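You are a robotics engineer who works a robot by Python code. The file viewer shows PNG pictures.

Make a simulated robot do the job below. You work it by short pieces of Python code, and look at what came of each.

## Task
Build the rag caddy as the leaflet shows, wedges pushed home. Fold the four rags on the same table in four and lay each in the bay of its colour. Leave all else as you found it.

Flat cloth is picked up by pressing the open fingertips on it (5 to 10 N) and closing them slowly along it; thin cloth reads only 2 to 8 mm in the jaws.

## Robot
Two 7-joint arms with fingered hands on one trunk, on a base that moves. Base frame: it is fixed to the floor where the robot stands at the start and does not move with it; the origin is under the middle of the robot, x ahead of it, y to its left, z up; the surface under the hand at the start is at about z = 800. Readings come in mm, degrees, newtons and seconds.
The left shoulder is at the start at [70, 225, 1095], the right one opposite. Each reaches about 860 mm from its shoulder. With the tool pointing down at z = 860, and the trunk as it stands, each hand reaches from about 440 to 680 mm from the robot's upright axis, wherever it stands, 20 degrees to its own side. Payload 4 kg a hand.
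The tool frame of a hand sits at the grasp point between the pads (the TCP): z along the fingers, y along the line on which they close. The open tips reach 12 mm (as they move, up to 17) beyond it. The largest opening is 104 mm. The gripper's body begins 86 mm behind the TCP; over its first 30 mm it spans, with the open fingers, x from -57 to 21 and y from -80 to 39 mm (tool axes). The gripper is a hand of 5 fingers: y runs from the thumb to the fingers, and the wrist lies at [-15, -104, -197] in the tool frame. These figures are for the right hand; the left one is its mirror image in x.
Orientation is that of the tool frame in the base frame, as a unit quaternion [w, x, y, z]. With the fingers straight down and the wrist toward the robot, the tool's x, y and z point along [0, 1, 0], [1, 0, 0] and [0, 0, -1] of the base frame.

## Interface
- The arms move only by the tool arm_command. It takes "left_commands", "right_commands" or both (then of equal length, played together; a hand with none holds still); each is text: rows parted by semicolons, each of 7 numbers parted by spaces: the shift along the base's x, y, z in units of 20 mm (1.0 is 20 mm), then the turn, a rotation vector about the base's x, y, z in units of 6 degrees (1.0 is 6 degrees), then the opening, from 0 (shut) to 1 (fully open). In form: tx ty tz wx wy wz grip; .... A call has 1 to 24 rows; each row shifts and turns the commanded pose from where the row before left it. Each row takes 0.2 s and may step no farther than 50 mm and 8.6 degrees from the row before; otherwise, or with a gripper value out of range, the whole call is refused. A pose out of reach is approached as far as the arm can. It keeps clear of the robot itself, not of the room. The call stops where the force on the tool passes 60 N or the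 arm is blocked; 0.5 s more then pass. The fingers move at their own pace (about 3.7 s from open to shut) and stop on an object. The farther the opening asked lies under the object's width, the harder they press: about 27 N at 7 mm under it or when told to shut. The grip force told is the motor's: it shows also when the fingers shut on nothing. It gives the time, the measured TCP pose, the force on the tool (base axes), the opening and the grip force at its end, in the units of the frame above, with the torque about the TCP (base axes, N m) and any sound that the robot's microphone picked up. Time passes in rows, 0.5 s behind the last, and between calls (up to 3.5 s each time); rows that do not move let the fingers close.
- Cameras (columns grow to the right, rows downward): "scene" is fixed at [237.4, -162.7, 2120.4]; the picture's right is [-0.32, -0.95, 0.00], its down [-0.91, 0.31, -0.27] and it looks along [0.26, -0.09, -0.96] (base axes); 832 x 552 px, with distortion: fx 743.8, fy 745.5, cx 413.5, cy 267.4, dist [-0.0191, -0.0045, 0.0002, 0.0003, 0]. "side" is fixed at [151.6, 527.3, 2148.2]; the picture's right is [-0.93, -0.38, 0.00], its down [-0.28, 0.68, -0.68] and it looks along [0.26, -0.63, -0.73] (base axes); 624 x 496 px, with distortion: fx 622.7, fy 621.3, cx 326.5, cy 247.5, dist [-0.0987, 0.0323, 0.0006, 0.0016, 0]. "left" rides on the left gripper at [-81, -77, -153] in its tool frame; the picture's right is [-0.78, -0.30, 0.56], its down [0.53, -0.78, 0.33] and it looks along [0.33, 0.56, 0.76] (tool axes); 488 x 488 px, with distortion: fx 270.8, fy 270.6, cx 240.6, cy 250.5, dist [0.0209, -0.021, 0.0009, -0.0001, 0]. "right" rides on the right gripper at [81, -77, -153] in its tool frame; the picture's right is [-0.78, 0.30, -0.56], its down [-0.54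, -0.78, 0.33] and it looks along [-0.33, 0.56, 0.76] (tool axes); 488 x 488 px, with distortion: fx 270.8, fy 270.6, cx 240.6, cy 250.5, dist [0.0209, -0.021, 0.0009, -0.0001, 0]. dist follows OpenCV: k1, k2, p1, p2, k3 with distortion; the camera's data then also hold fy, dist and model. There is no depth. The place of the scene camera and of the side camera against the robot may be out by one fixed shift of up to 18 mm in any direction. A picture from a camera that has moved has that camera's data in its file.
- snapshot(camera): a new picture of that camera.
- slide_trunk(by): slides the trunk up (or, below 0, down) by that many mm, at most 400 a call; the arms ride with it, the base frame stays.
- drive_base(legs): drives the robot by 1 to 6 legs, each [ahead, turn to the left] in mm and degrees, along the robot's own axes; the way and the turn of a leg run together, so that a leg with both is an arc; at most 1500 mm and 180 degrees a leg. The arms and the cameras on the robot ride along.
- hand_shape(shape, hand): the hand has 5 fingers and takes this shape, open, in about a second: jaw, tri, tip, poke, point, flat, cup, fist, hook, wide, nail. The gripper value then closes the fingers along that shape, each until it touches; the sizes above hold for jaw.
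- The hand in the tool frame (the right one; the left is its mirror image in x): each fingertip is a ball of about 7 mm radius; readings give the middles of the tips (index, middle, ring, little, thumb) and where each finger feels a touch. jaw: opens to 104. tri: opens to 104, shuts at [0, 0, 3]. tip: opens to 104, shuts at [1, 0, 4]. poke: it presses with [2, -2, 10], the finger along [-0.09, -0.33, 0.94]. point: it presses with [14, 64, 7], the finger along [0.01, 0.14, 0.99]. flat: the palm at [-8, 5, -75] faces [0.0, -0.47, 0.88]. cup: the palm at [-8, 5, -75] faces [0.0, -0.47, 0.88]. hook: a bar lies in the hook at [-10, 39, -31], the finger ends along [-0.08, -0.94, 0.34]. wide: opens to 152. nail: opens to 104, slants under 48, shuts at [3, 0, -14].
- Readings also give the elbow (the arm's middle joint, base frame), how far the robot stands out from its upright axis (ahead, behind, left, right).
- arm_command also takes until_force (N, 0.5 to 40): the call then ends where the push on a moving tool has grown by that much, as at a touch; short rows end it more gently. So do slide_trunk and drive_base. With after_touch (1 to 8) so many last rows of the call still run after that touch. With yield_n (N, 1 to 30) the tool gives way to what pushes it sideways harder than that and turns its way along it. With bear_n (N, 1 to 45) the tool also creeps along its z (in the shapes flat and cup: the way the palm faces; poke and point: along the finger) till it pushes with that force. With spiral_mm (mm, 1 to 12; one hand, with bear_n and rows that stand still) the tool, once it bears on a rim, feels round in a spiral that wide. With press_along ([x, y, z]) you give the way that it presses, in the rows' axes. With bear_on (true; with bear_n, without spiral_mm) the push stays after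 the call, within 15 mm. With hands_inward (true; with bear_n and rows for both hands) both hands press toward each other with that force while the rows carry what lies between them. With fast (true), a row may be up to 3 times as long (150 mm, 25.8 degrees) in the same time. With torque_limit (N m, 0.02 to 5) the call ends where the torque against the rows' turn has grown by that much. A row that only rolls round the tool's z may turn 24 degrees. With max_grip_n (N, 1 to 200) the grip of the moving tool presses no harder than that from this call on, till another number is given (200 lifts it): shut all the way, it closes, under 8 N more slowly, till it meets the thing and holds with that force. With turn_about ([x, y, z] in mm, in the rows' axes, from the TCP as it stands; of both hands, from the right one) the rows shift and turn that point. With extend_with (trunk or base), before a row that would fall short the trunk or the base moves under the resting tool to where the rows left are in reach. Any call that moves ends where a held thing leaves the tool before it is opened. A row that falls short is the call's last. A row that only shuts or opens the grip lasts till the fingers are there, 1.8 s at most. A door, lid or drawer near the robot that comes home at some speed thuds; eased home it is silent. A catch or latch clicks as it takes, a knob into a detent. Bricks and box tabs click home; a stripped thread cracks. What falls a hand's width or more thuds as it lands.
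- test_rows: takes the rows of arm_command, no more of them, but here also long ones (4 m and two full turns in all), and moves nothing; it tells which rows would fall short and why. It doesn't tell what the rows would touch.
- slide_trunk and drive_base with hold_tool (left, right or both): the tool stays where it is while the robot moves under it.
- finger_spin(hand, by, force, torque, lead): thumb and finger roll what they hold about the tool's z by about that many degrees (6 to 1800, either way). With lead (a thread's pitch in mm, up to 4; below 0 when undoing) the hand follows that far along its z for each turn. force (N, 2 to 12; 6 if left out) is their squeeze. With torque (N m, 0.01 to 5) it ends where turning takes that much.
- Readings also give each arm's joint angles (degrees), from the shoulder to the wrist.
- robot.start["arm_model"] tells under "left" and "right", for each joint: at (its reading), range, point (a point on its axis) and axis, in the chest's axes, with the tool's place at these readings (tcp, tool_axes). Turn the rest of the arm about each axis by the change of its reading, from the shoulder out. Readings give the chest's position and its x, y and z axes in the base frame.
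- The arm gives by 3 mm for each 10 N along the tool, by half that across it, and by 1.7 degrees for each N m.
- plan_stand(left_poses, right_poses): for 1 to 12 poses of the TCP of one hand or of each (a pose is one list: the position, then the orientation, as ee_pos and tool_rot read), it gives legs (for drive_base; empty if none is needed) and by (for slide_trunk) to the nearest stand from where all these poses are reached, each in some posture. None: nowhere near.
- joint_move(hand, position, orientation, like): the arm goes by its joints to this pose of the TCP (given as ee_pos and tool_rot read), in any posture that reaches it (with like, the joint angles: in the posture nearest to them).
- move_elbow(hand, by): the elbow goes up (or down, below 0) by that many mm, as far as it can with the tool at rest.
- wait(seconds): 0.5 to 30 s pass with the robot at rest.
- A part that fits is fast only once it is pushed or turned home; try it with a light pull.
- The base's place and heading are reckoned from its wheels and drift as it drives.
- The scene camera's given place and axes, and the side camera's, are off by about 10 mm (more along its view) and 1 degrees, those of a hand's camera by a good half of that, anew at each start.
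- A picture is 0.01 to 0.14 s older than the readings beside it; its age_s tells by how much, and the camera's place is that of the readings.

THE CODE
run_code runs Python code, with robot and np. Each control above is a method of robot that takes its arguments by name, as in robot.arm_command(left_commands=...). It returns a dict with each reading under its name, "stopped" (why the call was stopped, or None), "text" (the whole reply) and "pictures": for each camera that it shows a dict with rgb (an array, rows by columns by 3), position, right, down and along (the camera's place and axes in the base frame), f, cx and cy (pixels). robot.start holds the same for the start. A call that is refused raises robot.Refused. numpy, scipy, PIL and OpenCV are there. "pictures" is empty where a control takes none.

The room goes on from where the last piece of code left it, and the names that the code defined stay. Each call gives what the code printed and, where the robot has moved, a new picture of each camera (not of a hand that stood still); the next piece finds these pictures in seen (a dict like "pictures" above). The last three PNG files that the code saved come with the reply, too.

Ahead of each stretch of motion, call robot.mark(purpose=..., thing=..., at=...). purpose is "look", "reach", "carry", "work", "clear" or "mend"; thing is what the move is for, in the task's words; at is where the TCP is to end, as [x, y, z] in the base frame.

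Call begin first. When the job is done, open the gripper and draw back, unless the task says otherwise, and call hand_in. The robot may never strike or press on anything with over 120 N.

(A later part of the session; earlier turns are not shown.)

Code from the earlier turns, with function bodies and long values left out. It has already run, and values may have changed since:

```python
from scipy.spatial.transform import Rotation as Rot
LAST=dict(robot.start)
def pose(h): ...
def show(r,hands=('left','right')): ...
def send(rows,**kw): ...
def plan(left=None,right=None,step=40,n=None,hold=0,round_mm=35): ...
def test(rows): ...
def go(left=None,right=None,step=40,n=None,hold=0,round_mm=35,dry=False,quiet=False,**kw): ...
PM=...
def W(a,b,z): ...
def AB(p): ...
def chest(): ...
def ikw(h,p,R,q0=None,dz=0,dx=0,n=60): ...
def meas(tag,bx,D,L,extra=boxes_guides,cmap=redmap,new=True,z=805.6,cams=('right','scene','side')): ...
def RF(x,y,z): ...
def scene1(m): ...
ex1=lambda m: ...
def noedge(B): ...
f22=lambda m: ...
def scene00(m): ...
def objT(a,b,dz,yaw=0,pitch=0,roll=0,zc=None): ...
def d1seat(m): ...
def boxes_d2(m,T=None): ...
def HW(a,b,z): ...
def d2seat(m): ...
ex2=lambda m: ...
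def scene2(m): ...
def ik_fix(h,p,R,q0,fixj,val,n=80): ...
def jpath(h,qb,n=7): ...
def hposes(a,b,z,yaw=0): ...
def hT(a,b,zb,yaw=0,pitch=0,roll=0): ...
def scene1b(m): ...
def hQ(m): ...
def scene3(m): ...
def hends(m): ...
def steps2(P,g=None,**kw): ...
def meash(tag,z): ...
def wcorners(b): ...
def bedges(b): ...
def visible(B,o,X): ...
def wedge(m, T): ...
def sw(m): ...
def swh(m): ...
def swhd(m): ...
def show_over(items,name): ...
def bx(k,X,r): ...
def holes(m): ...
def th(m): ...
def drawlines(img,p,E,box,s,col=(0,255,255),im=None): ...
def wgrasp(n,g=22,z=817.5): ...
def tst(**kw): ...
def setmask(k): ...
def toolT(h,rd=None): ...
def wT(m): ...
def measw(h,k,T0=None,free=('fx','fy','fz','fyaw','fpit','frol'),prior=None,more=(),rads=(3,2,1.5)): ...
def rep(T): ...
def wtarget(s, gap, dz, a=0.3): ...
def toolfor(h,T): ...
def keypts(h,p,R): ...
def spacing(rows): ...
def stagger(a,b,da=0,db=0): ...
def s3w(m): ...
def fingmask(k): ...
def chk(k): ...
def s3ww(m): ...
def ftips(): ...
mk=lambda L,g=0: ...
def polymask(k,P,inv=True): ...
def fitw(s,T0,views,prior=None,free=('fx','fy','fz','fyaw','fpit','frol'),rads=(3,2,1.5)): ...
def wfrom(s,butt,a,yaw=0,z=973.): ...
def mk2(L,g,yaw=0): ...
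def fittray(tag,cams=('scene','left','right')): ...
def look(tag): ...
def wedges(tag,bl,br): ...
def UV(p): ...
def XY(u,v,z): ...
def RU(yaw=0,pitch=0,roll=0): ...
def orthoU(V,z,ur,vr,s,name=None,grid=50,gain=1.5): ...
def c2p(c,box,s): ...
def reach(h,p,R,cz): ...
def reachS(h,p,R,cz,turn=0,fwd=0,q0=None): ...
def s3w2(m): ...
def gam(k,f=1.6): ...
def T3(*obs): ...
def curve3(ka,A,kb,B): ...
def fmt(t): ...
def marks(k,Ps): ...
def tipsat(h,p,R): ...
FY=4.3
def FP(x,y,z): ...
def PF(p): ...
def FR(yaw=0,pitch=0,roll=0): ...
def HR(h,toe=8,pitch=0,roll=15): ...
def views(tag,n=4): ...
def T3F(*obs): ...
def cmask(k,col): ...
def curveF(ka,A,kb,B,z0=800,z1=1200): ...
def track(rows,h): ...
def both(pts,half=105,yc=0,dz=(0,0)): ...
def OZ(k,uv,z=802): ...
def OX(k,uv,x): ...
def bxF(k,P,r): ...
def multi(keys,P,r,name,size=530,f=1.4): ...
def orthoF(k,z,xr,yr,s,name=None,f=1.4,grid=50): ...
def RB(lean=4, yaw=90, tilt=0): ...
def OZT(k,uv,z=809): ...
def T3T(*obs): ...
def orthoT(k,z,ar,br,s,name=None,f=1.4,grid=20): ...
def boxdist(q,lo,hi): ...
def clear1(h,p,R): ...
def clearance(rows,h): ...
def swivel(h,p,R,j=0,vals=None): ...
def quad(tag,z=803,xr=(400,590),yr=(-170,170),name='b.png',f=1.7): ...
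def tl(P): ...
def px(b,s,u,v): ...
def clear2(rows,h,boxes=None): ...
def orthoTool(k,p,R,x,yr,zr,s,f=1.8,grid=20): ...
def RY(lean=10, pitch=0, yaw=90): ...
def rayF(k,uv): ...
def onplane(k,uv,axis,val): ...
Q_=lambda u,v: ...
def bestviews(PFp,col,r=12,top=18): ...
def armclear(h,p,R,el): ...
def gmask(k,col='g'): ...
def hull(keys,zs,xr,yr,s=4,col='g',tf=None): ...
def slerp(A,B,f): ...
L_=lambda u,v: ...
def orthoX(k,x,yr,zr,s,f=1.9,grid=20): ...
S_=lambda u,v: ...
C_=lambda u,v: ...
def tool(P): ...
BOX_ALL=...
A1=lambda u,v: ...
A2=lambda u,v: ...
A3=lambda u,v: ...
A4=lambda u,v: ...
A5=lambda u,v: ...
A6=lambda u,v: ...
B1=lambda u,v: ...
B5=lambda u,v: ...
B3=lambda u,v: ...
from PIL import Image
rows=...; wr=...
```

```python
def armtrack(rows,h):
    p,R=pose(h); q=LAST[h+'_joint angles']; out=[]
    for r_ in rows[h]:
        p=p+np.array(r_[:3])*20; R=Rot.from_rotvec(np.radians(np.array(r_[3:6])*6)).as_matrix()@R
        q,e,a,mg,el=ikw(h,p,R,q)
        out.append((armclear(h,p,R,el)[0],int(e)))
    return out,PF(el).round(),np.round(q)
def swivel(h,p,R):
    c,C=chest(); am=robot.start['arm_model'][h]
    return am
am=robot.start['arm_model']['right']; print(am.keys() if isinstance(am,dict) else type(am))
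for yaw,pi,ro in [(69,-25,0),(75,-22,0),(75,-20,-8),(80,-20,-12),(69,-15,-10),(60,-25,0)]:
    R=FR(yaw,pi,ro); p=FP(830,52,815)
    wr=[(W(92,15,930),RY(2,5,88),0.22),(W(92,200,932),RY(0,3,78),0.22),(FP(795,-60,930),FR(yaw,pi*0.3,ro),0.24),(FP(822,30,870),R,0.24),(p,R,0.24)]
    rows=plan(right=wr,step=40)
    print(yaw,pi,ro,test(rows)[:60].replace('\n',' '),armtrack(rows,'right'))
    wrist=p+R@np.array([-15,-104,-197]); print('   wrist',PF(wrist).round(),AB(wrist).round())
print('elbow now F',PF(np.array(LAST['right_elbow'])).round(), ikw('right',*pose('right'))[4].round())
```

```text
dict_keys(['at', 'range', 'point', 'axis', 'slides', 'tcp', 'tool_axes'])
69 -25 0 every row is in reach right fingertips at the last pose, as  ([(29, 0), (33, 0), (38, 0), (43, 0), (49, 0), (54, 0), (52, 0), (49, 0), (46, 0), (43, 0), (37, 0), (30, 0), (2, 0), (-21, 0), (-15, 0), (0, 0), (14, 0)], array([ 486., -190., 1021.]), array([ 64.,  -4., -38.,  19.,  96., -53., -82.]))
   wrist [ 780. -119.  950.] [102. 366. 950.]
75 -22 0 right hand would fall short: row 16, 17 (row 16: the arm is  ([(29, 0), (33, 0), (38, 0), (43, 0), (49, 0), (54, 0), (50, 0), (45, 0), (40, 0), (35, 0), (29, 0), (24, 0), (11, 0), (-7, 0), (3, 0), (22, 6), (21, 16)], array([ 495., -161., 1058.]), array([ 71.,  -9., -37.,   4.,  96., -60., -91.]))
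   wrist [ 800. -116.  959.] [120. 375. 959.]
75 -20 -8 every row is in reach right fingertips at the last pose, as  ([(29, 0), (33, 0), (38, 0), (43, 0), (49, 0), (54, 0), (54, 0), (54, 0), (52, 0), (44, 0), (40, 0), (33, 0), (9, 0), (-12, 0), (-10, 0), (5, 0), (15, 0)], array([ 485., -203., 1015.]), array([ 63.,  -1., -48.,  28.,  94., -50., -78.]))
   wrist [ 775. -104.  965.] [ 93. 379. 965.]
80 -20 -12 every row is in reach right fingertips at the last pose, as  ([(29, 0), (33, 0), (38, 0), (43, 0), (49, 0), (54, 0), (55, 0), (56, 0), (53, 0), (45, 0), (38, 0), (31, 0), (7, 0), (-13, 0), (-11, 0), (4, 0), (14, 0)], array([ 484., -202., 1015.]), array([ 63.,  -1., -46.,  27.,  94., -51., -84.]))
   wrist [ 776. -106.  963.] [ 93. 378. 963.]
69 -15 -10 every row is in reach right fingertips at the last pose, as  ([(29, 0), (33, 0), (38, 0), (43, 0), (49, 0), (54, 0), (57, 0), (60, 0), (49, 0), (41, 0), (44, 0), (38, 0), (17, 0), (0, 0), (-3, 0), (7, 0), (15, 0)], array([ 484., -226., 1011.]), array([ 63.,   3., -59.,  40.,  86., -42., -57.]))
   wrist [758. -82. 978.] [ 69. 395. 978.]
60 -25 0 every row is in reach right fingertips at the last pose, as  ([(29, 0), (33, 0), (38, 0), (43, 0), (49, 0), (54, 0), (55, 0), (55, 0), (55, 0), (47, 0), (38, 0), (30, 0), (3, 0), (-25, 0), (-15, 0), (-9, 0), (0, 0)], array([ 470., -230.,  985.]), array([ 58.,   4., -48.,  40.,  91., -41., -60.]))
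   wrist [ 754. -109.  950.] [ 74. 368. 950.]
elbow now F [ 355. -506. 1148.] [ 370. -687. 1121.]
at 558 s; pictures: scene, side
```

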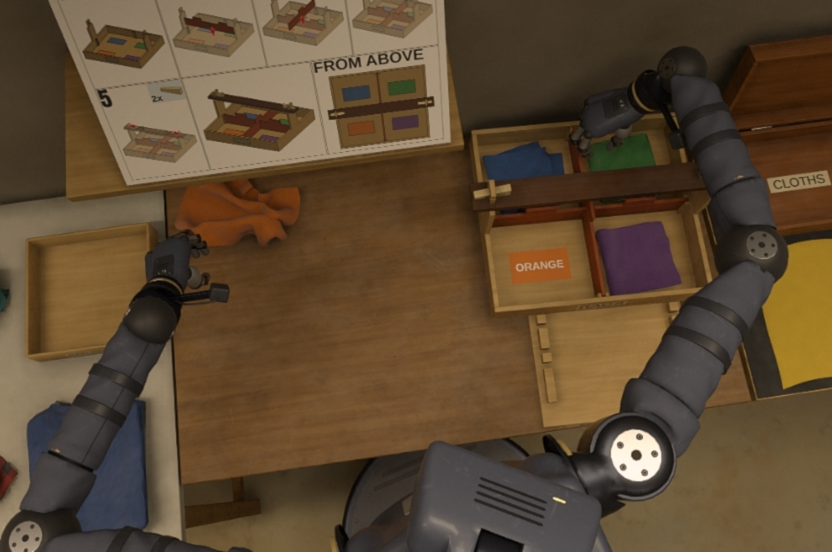

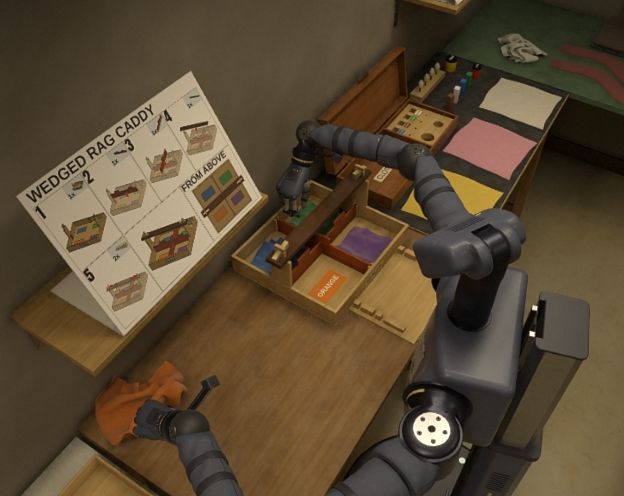

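```python
c,C=chest(); print(c,C.round(3)); print(np.array(am['point']).round(1)); print(am['slides'])
pts=np.array(am['point']); S_=c+C@pts[1]; 
p,R=pose('right'); wr_=p+R@np.array([-15,-104,-197]); el=np.array(LAST['right_elbow'])
print('shoulder F',PF(S_).round(),'L1',np.linalg.norm(el-S_),'L2',np.linalg.norm(wr_-el))
L1=np.linalg.norm(el-S_);L2=np.linalg.norm(wr_-el)
def swv(p,R,S=None):
    S=S_ if S is None else S
    w=p+R@np.array([-15,-104,-197]); d=np.linalg.norm(w-S); u=(w-S)/d
    a=(L1**2-L2**2+d*d)/(2*d); r=np.sqrt(max(L1**2-a*a,0))
    up=np.array([0,0,1.])-u*u[2]; up/=np.linalg.norm(up); rt=np.cross(u,up)
    return int(d),int(r),[armclear('right',p,R,S+u*a+r*(up*np.cos(t)+rt*np.sin(t)))[0] for t in np.radians([0,30,60,90,120,150,180])]
u=(wr_-S_)/np.linalg.norm(wr_-S_); up=np.array([0,0,1.])-u*u[2]; up/=np.linalg.norm(up); rt=np.cross(u,up)
print('swivel now',np.degrees(np.arctan2((el-S_)@rt,(el-S_)@up)))
for yaw,pi,ro in [(69,-25,0),(75,-20,-8),(75,-15,-12),(69,-15,-10),(69,-12,-12),(69,-20,-5)]:
    for z in (815,860,900):
        print(yaw,pi,ro,z,swv(FP(830,52,z),FR(yaw,pi,ro)))
```

```text
[  92.6 -200.1 1150.1] [[ 1.  -0.1  0. ]
 [ 0.1  1.   0. ]
 [-0.   0.   1. ]]
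[[  69.8 -154.7    0.1]
 [  69.8 -224.7    0.1]
 [  56.6 -319.9  -23.6]
 [  39.8 -547.3  -65.9]
 [ 112.4 -548.7    4.6]
 [ 258.5 -510.   151.5]
 [ 291.7 -509.9  107.6]]
[False, False, False, False, False, False, False]
shoulder F [ 184. -224. 1150.] L1 330.56238087282014 L2 310.9638526394113
swivel now 84.1627706782098
69 -25 0 815 (638, 32, [31, 22, 14, 10, 12, 15, 23])
69 -25 0 860 (625, 71, [40, 40, 21, 3, -2, 8, 26])
69 -25 0 900 (616, 88, [40, 40, 40, 21, 4, 8, 29])
75 -20 -8 815 (631, 56, [49, 34, 19, 9, 12, 19, 33])
75 -20 -8 860 (619, 83, [49, 49, 35, 14, 5, 17, 38])
75 -20 -8 900 (611, 96, [31, 31, 49, 34, 14, 19, 42])
75 -15 -12 815 (622, 77, [63, 51, 29, 13, 14, 26, 46])
75 -15 -12 860 (611, 97, [51, 49, 50, 24, 12, 26, 51])
75 -15 -12 900 (604, 107, [23, 22, 43, 45, 22, 28, 55])
69 -15 -10 815 (615, 89, [72, 55, 30, 11, 14, 27, 51])
69 -15 -10 860 (604, 106, [48, 45, 52, 24, 12, 28, 54])
69 -15 -10 900 (597, 116, [22, 19, 41, 46, 22, 30, 59])
69 -12 -12 815 (613, 93, [77, 65, 39, 18, 19, 34, 59])
69 -12 -12 860 (602, 109, [45, 42, 61, 32, 18, 35, 63])
69 -12 -12 900 (596, 118, [19, 16, 36, 53, 29, 37, 68])
69 -20 -5 815 (625, 70, [56, 37, 17, 5, 7, 17, 35])
69 -20 -5 860 (613, 92, [56, 56, 36, 12, 2, 16, 39])
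69 -20 -5 900 (606, 105, [28, 27, 52, 33, 13, 18, 43])
at 558 s; pictures: none, as the robot has not moved
```

```python
wr=[(W(92,15,932),RY(2,5,88),0.24),(W(92,200,940),RY(0,3,80),0.3),(FP(770,-110,940),FR(72,-1,-6),0.33),(FP(808,-5,905),FR(76,-9,-12),0.33),(FP(822,28,862),FR(78,-15,-12),0.33)]
rows=plan(right=wr,step=42)
print(len(rows['right']),test(rows)[:200]); print(clear2(rows,'right')); print(spacing(rows))
p,R=pose('right')
for r_ in rows['right']:
    p=p+np.array(r_[:3])*20; R=Rot.from_rotvec(np.radians(np.array(r_[3:6])*6)).as_matrix()@R
    print(PF(p).round(),swv(p,R))
print(swv(FP(830,56,815),FR(78,-15,-12)))
```

```text
15 every row is in reach
right fingertips at the last pose, as now bent (base frame): [[791.0, -100.0, 861.0], [808.0, -102.0, 865.0], [806.0, -143.0, 917.0], [815.0, -148.0, 926.0], [794.0, -138.0, 854.
[(32, 19, 12), (33, 15, 12), (34, 15, 12), (35, 15, 12), (36, 15, 12), (37, 15, 12), (40, 15, 12), (43, 15, 12), (35, 19, 11), (33, 19, 11), (49, 19, 11), (53, 15, 12), (54, 15, 12), (51, 15, 12), (49, 15, 12)]
[667, 632, 595, 559, 524, 488, 453, 418, 385, 349, 314, 280, 251, 238, 233]
[ 666. -466.  926.] (580, 136, [29, 29, 29, 29, 29, 29, 29])
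[ 678. -428.  933.] (566, 150, [33, 33, 33, 33, 33, 33, 33])
[ 689. -388.  935.] (553, 162, [38, 38, 38, 38, 38, 38, 29])
[ 701. -349.  937.] (542, 170, [42, 42, 42, 42, 42, 42, 26])
[ 713. -310.  938.] (534, 176, [47, 47, 47, 47, 47, 39, 26])
[ 725. -270.  940.] (530, 180, [51, 51, 51, 51, 51, 37, 26])
[ 736. -230.  940.] (530, 180, [54, 54, 54, 54, 54, 35, 12])
[ 747. -191.  940.] (533, 178, [34, 50, 51, 51, 51, 28, 8])
[ 758. -151.  940.] (539, 173, [4, 24, 32, 32, 32, 16, 11])
[ 770. -112.  939.] (547, 166, [-23, 2, 20, 30, 30, 15, 13])
[783. -75. 928.] (556, 159, [-32, -3, 24, 44, 34, 9, 13])
[796. -38. 916.] (566, 150, [-17, -7, 28, 58, 24, 3, 19])
[809.  -3. 900.] (580, 136, [0, 2, 36, 44, 11, 3, 31])
[817.  17. 876.] (595, 119, [24, 25, 52, 23, -3, 2, 32])
[822.  28. 862.] (604, 106, [40, 41, 40, 12, -6, 5, 32])
(629, 62, [56, 51, 33, 20, 20, 31, 47])
at 558 s; pictures: scene, side
```

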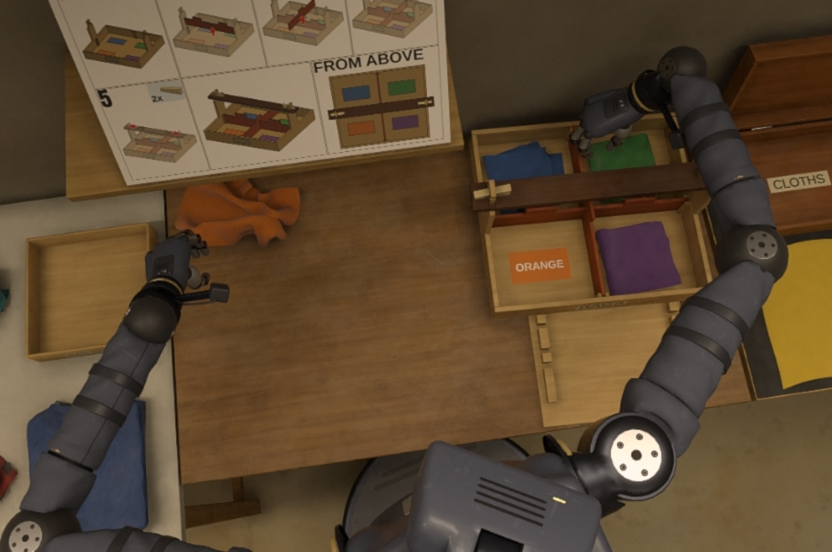

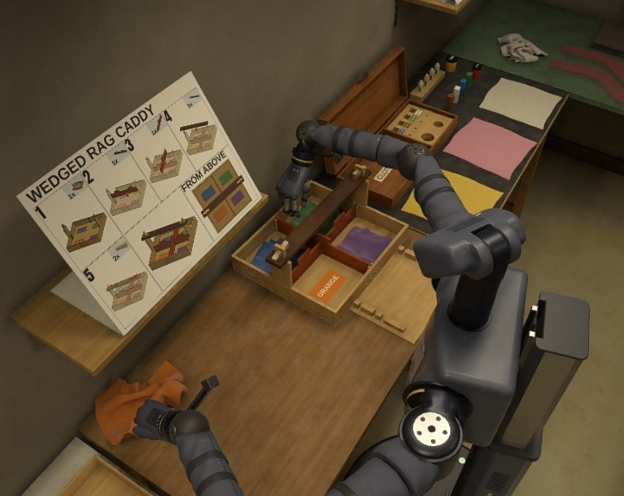

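```python
robot.mark(purpose="reach",thing="orange rag, its right corner",at=FP(830,56,815).round().tolist())
wr=[(W(92,15,932),RY(2,5,88),0.24),(W(92,200,938),RY(0,3,80),0.3),(FP(770,-110,932),FR(72,-1,-6),0.33),(FP(808,0,905),FR(75,-7,-12),0.33)]
rows=plan(right=wr,step=42); p,R=pose('right')
for r_ in rows['right']:
    p=p+np.array(r_[:3])*20; R=Rot.from_rotvec(np.radians(np.array(r_[3:6])*6)).as_matrix()@R
    print(PF(p).round(),swv(p,R))
r=go(right=wr,step=42)
def swnow():
    c,C=chest(); S=c+C@pts[1]; p,R=pose('right'); w=p+R@np.array([-15,-104,-197]); el=np.array(LAST['right_elbow'])
    u=(w-S)/np.linalg.norm(w-S); up=np.array([0,0,1.])-u*u[2]; up/=np.linalg.norm(up); rt=np.cross(u,up)
    print('swivel',np.degrees(np.arctan2((el-S)@rt,(el-S)@up)).round(),'chest',c,'clear',armclear('right',p,R,el)); return S
S_=swnow()
views('s162',3)
Image.fromarray(gam('s162_right',1.6)).resize((976,976),Image.LANCZOS).save('c.png')
```

```text
[ 666. -466.  925.] (580, 136, [29, 29, 29, 29, 29, 29, 29])
[ 677. -429.  933.] (566, 150, [33, 33, 33, 33, 33, 33, 33])
[ 689. -391.  934.] (553, 161, [37, 37, 37, 37, 37, 37, 29])
[ 700. -352.  935.] (543, 170, [42, 42, 42, 42, 42, 42, 26])
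[ 712. -314.  937.] (535, 176, [46, 46, 46, 46, 46, 39, 25])
[ 723. -275.  938.] (530, 180, [51, 51, 51, 51, 51, 37, 25])
[ 734. -237.  937.] (530, 180, [53, 53, 53, 53, 53, 34, 12])
[ 745. -198.  935.] (532, 178, [41, 56, 56, 56, 56, 27, 6])
[ 756. -159.  934.] (537, 174, [11, 33, 41, 41, 41, 14, 8])
[ 767. -121.  932.] (545, 168, [-14, 11, 29, 36, 36, 11, 9])
[779. -83. 925.] (554, 161, [-31, -1, 25, 44, 34, 8, 10])
[792. -46. 916.] (564, 152, [-19, -8, 25, 54, 27, 5, 20])
[802. -17. 909.] (573, 143, [-10, -8, 25, 56, 21, 7, 32])
[808.   0. 905.] (579, 137, [-3, -3, 26, 53, 19, 12, 40])
t 561.7 stopped: None
  right [785.3, -148.7, 905.2] ypr [ 79.6  -6.9 -12.3] F [-2.6, -3.5, -0.7] M [0.48, -0.36, -0.16] w 32.8 gf 0.1 q [ 86.  17. -96.  58. 113. -41. -49.] el [504.0, -473.0, 1128.0]
  > right joints allow a turn about the tool's z of: [10.0, -30.0]
swivel 85.0 chest [  92.6 -200.1 1149.4] clear (58, np.float64(0.45), 1)
at 562 s; pictures: scene, right, side, c.png
```

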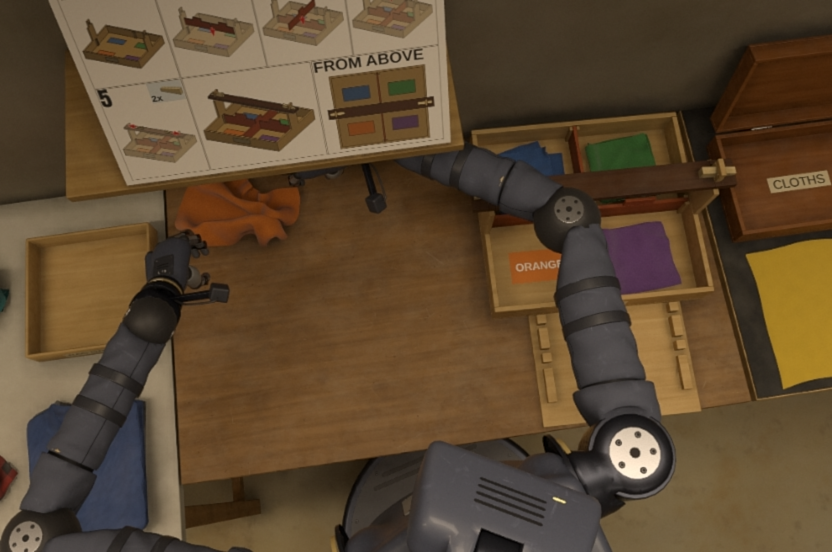

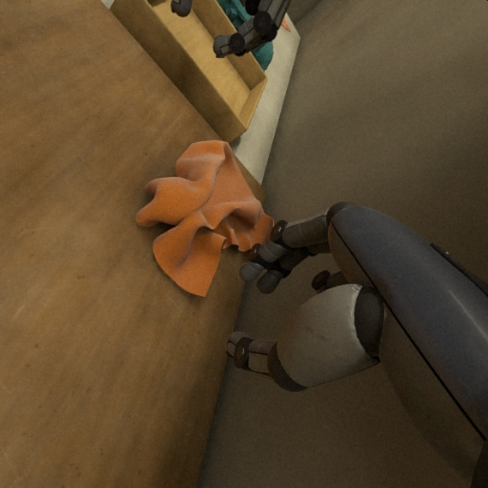

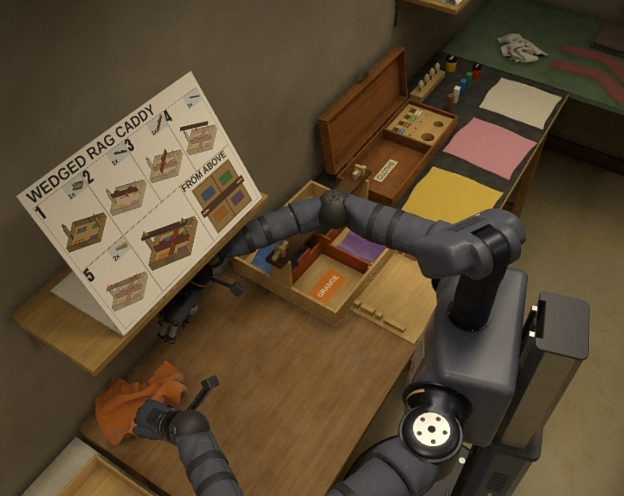

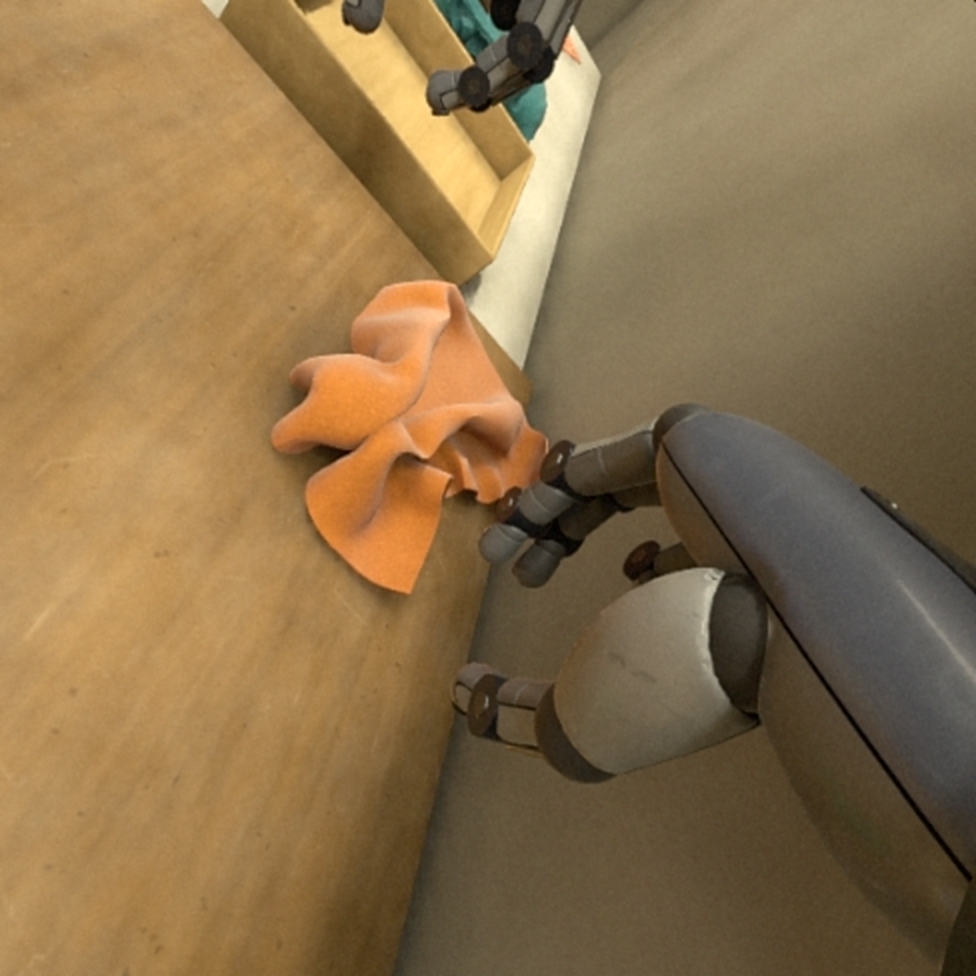

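```python
multi(['s161_scene','s162_right','s161_left'],[825,55,812],50,'a.png',size=530,f=1.7)
print(T3F(('s162_right',(205,296.5)),('s161_left',(384.5,173.5))))
ims=[orthoF(k,812,(770,870),(10,110),5,grid=10,f=1.7) for k in ('s161_scene','s162_right','s161_left')]
ims2=[orthoF(k,803,(770,870),(10,110),5,grid=10,f=1.7) for k in ('s161_scene','s162_right','s161_left')]
Image.fromarray(np.vstack([np.hstack(ims),np.hstack(ims2)])).save('b.png')
```

```text
s161_scene (265, 171, 317, 223) 10.19
s162_right (145, 226, 241, 323) 5.52
s161_left (340, 151, 418, 228) 6.79
(array([840.3,  36.3, 813.8]), [0.9, 0.9])
at 562 s; pictures: a.png, b.png
```

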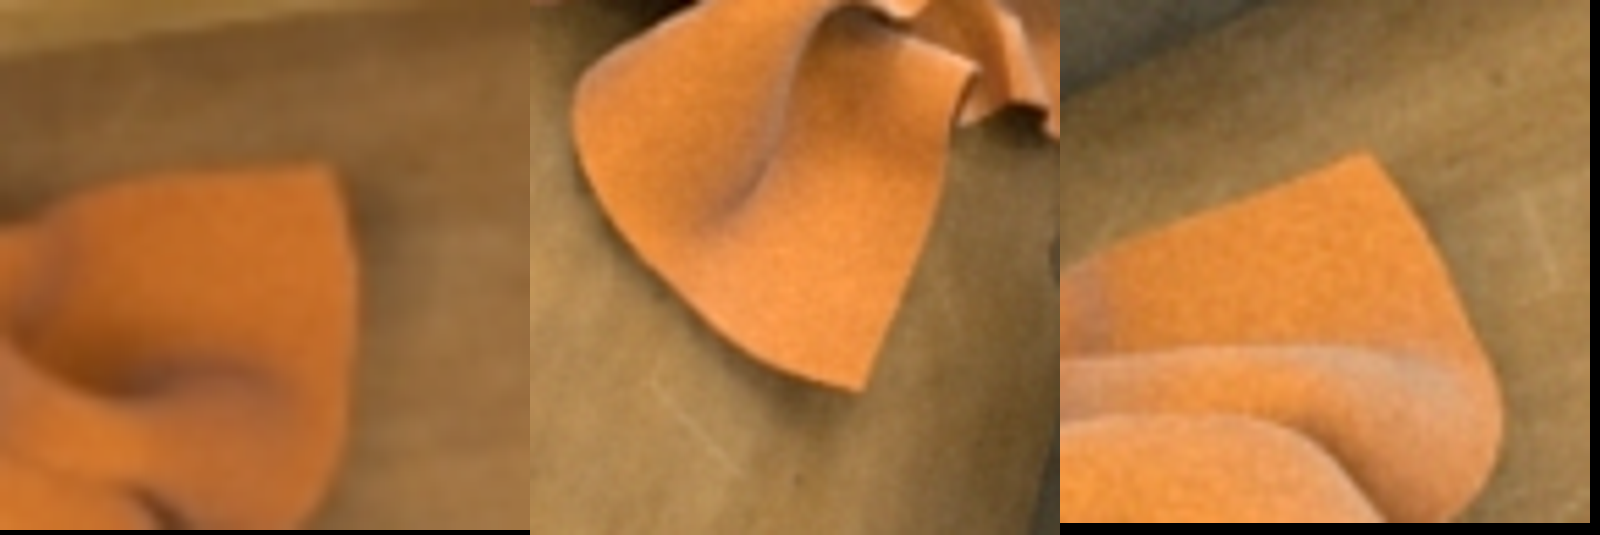

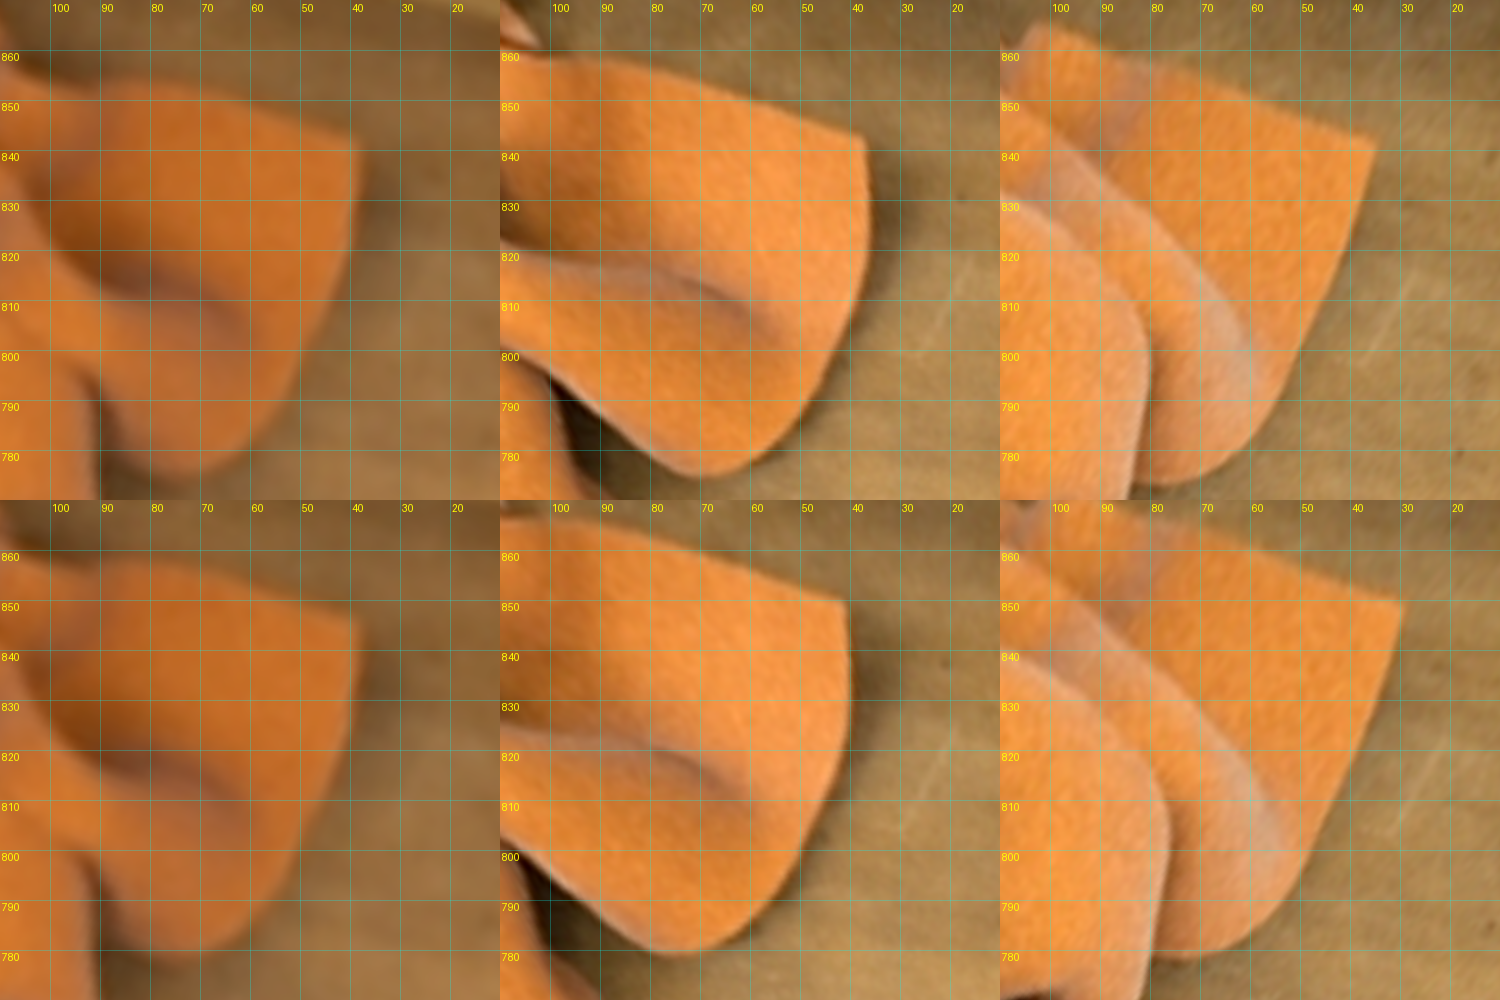

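```python
Rg=FR(-22,8,12); pg=FP(830,58.5,818)
wr=[(FP(826,36,880),FR(20,2,3),0.36),(FP(837,55,850),Rg,0.38)]
rows=plan(right=wr,step=40)
print(len(rows['right']),test(rows)); print(clear2(rows,'right')); print(spacing(rows))
p,R=pose('right')
for r_ in rows['right']:
    p=p+np.array(r_[:3])*20; R=Rot.from_rotvec(np.radians(np.array(r_[3:6])*6)).as_matrix()@R
    print(PF(p).round(),swv(p,R))
rows2=plan(right=wr+[(FP(835,56,826),Rg,0.38),(pg,Rg,0.38)],step=40); print(test(rows2)); print(clear2(rows2,'right')[-3:],spacing(rows2)[-3:],swv(pg,Rg))
```

```text
16 every row is in reach
right fingertips at the last pose, as now bent (base frame): [[835.0, -90.0, 844.0], [829.0, -106.0, 841.0], [798.0, -126.0, 899.0], [794.0, -138.0, 904.0], [786.0, -84.0, 850.0]]
[(54, 15, 12), (50, 14, 12), (43, 14, 12), (38, 14, 12), (32, 14, 12), (28, 14, 12), (25, 14, 12), (22, 14, 12), (21, 14, 12), (21, 14, 12), (23, 14, 12), (25, 14, 12), (29, 14, 12), (33, 14, 12), (34, 11, 12), (34, 11, 12)]
[246, 237, 220, 205, 191, 179, 170, 165, 164, 165, 169, 175, 173, 173, 174, 176]
[810.   3. 903.] (579, 138, [-1, -2, 26, 53, 20, 15, 44])
[812.   7. 900.] (577, 139, [1, 0, 26, 53, 21, 20, 51])
[814.  11. 897.] (577, 139, [5, 2, 25, 54, 24, 26, 59])
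[816.  16. 894.] (578, 138, [9, 5, 25, 56, 27, 33, 67])
[818.  20. 891.] (580, 135, [12, 8, 26, 59, 31, 40, 75])
[820.  24. 888.] (584, 132, [16, 11, 28, 63, 36, 47, 83])
[822.  28. 885.] (588, 127, [19, 15, 31, 67, 43, 55, 84])
[824.  33. 882.] (594, 120, [23, 19, 34, 68, 50, 64, 85])
[826.  37. 879.] (599, 113, [27, 24, 38, 70, 57, 72, 86])
[828.  40. 874.] (601, 110, [33, 29, 43, 74, 61, 77, 91])
[830.  42. 870.] (604, 106, [39, 35, 48, 77, 66, 82, 95])
[832.  46. 865.] (608, 101, [45, 41, 54, 81, 72, 88, 99])
[833.  48. 860.] (612, 95, [51, 48, 60, 85, 79, 95, 104])
[835.  51. 856.] (617, 86, [58, 55, 66, 89, 87, 102, 108])
[836.  54. 852.] (622, 78, [64, 62, 72, 92, 95, 109, 111])
[837.  55. 850.] (624, 72, [68, 66, 75, 94, 100, 112, 112])
every row is in reach
right fingertips at the last pose, as now bent (base frame): [[827.0, -87.0, 812.0], [821.0, -104.0, 809.0], [791.0, -123.0, 867.0], [787.0, -135.0, 871.0], [778.0, -81.0, 818.0]]
[(34, 11, 12), (36, 11, 12), (41, 12, 12)] [174, 167, 154] (625, 70, [91, 89, 98, 102, 99, 113, 125])
at 562 s; pictures: scene, side
```

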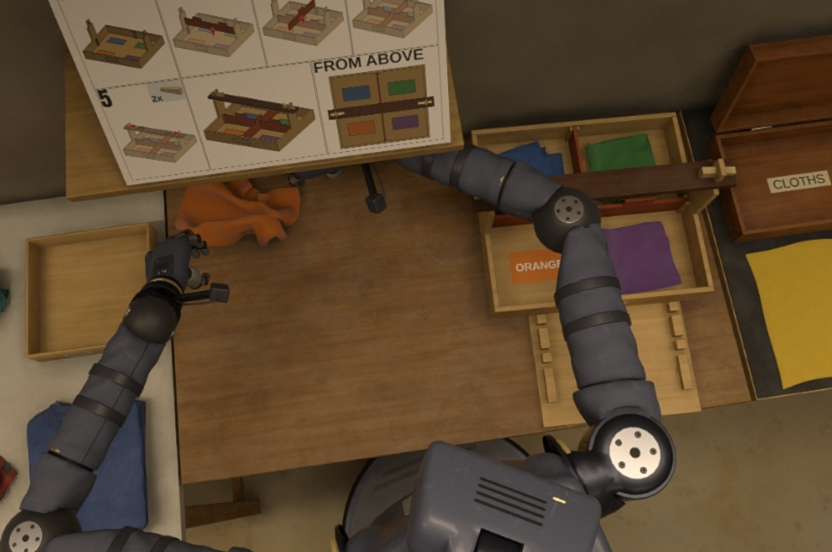

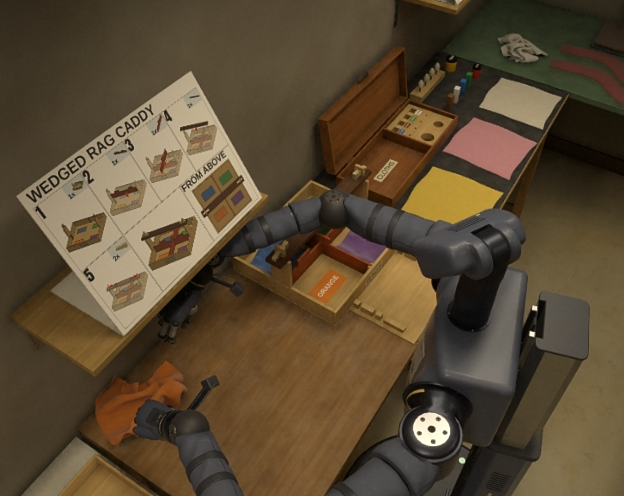

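```python
r=send(rows); show(r,['right']); S_=swnow(); print([PF(np.array(t)).round() for t in r['right_fingertips']])
views('s163',3)
multi(['s163_side','s163_right','s163_left'],[835,55,820],55,'a.png',size=530,f=1.7)
ims=[orthoF(k,816,(780,880),(10,110),5,grid=10,f=1.7) for k in ('s162_right','s163_right','s163_left')]
Image.fromarray(np.hstack(ims)).save('b.png')
```

```text
t 565.3 stopped: None
  right [809.8, -91.4, 849.8] ypr [-18.1   8.2  12.2] F [-1.0, -4.3, -0.1] M [0.57, -0.06, 0.34] w 38.2 gf 0.0 q [  84.   -9. -102.   33.   71.  -58.   78.] el [494.0, -327.0, 1111.0]
  > right joints allow a turn about the tool's z of: [10.0, -70.0]
swivel 81.0 chest [  92.8 -199.8 1150.2] clear (87, np.float64(0.55), 11)
[array([ 47., 232.,   4.]), array([ 30., 236.,   5.]), array([ 11., 202., -55.]), array([  0., 202., -62.]), array([ 35., 180.,   3.])]
s163_side (142, 343, 185, 386) 12.33
s163_right (167, 244, 307, 384) 3.79
s163_left (330, 137, 415, 222) 6.24
at 565 s; pictures: scene, right, side, a.png, b.png
```

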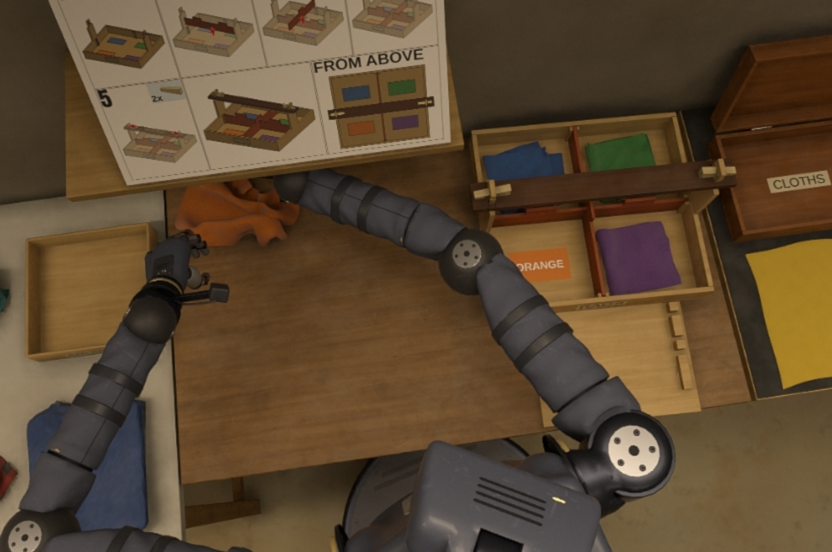

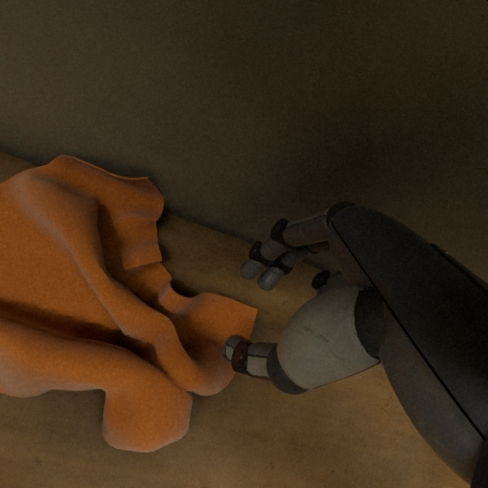

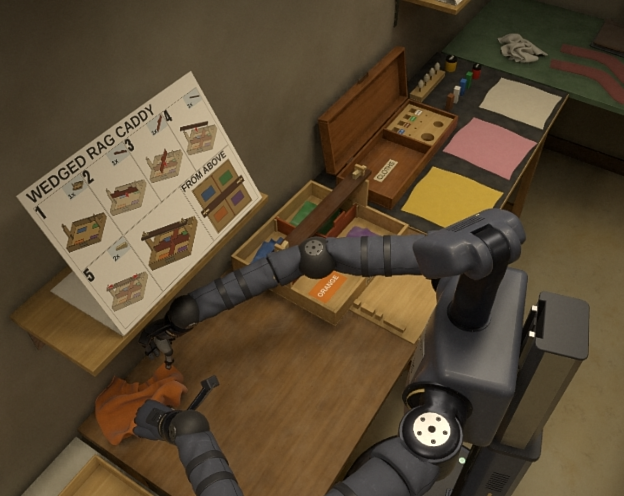

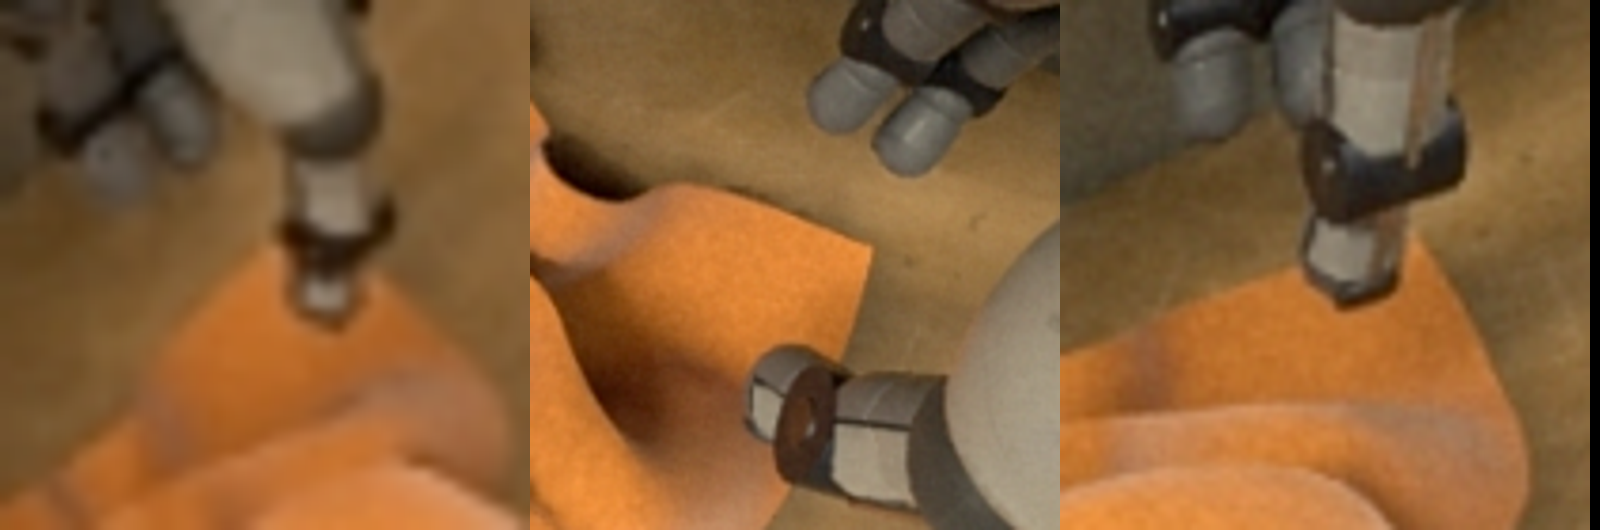

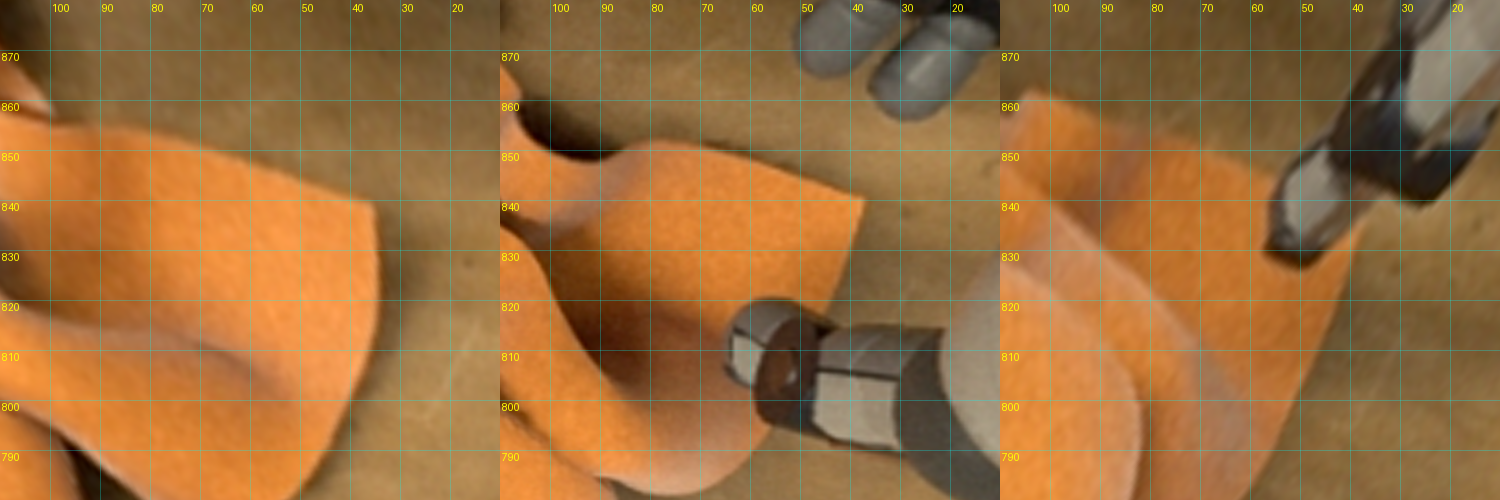

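```python
Rg=FR(-26,2,5); pg=FP(839.4,54.7,814)
robot.mark(purpose="reach",thing="orange rag, its right corner",at=pg.round().tolist())
wr=[(FP(842.5,53.2,828),Rg,0.25),(pg,Rg,0.23)]
rows=plan(right=wr,step=12,round_mm=8); print(len(rows['right']),test(rows)); print(clear2(rows,'right'),spacing(rows),swv(pg,Rg))
```

```text
7 right hand would fall short: row 6, 7 (row 6: the arm would meet the robot's body; short by 8.0 mm and 0.0 degrees; the last pose is in reach with the trunk moved by -50.0 mm; with extend_with the robot looks for a place from which the rows are in reach)
right fingertips at the last pose, as now bent (base frame): [[839.0, -93.0, 810.0], [833.0, -110.0, 809.0], [796.0, -118.0, 867.0], [791.0, -128.0, 873.0], [786.0, -82.0, 812.0]]
[(34, 11, 12), (33, 11, 12), (33, 11, 12), (32, 11, 12), (32, 11, 12), (34, 11, 12), (35, 11, 12)] [173, 166, 158, 150, 142, 136, 132] (641, 5, [131, 131, 131, 132, 134, 134, 134])
at 565 s; pictures: scene, side
```

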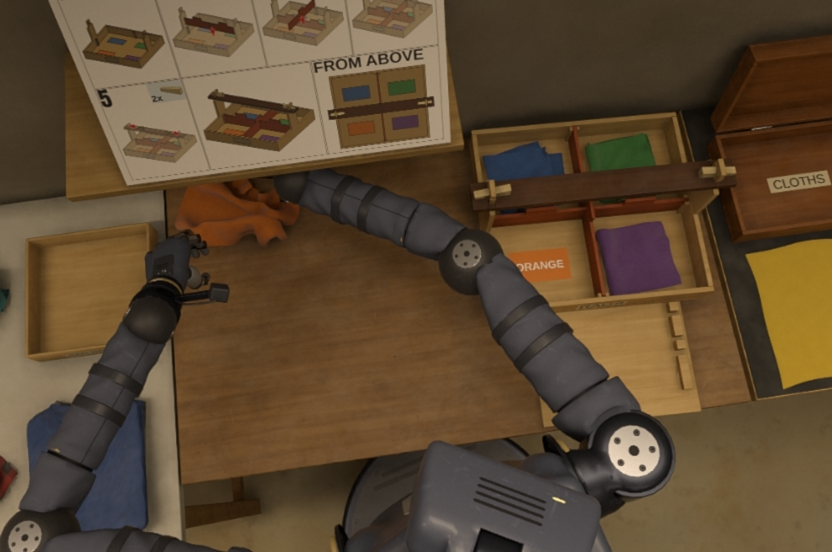

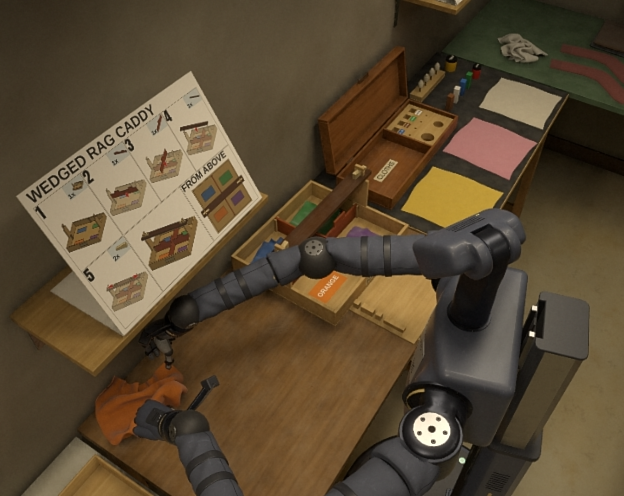

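```python
for yaw,pi,ro in [(-20,1,8),(-20,0,9),(-16,1,8),(-22,1,10),(-18,2,10)]:
    Rg=FR(yaw,pi,ro); pg=FP(839.2,53.8,813)
    wr=[(FP(842.5,52.7,828),Rg,0.25),(pg,Rg,0.23)]
    rows=plan(right=wr,step=12,round_mm=8); print(yaw,pi,ro,len(rows['right']),test(rows)[:130].replace('\n',' '),swv(pg,Rg)[:2],spacing(rows)[-1])
```

```text
-20 1 8 7 every row is in reach right fingertips at the last pose, as now bent (base frame): [[839.0, -91.0, 810.0], [835.0, -109.0, 807.0], (626, 68) 133
-20 0 9 7 every row is in reach right fingertips at the last pose, as now bent (base frame): [[839.0, -91.0, 810.0], [835.0, -108.0, 808.0], (622, 76) 133
-16 1 8 8 every row is in reach right fingertips at the last pose, as now bent (base frame): [[839.0, -89.0, 810.0], [836.0, -107.0, 808.0], (624, 74) 134
-22 1 10 6 every row is in reach right fingertips at the last pose, as now bent (base frame): [[839.0, -92.0, 810.0], [835.0, -109.0, 807.0], (623, 74) 137
-18 2 10 7 every row is in reach right fingertips at the last pose, as now bent (base frame): [[839.0, -90.0, 810.0], [835.0, -108.0, 807.0], (623, 76) 140
at 565 s; pictures: scene, side
```

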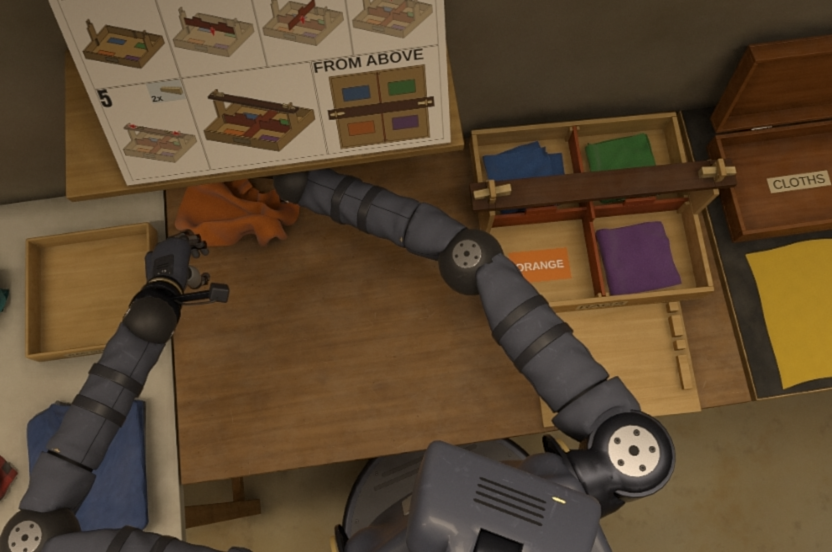

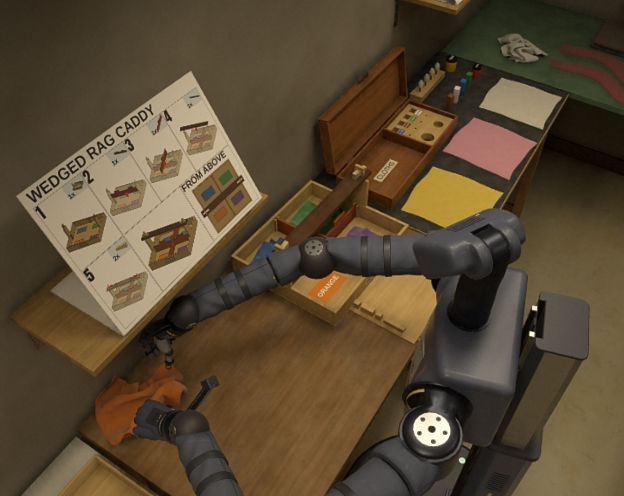

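```python
Rg=FR(-20,0.5,7.5); pg=FP(839.2,53.8,814)
wr=[(FP(842.5,52.7,828),Rg,0.25),(pg,Rg,0.23)]
rows=plan(right=wr,step=12,round_mm=8); print(test(rows)[:60])
r=send(rows); show(r,['right']); print(PF(pose('right')[0]).round(1), r.get('right_touch'))
views('s164',3)
multi(['s164_side','s164_right','s164_left'],[835,55,815],45,'a.png',size=530,f=1.7)
```

```text
every row is in reach
right fingertips at the last pose, as 
t 567.2 stopped: None
  right [811.4, -93.1, 814.3] ypr [-15.6   0.5   7.5] F [-0.6, -1.1, -0.6] M [0.15, 0.0, 0.17] w 23.0 gf 0.0 q [ 77. -11. -96.  32.  52. -58.  80.] el [485.0, -316.0, 1078.0]
  > right joints allow a turn about the tool's z of: [10.0, -50.0]
[838.8  53.7 814.3] None
s164_side (146, 348, 181, 383) 15.14
s164_right (183, 245, 316, 377) 3.98
s164_left (338, 149, 407, 218) 7.68
at 567 s; pictures: scene, right, side, a.png
```

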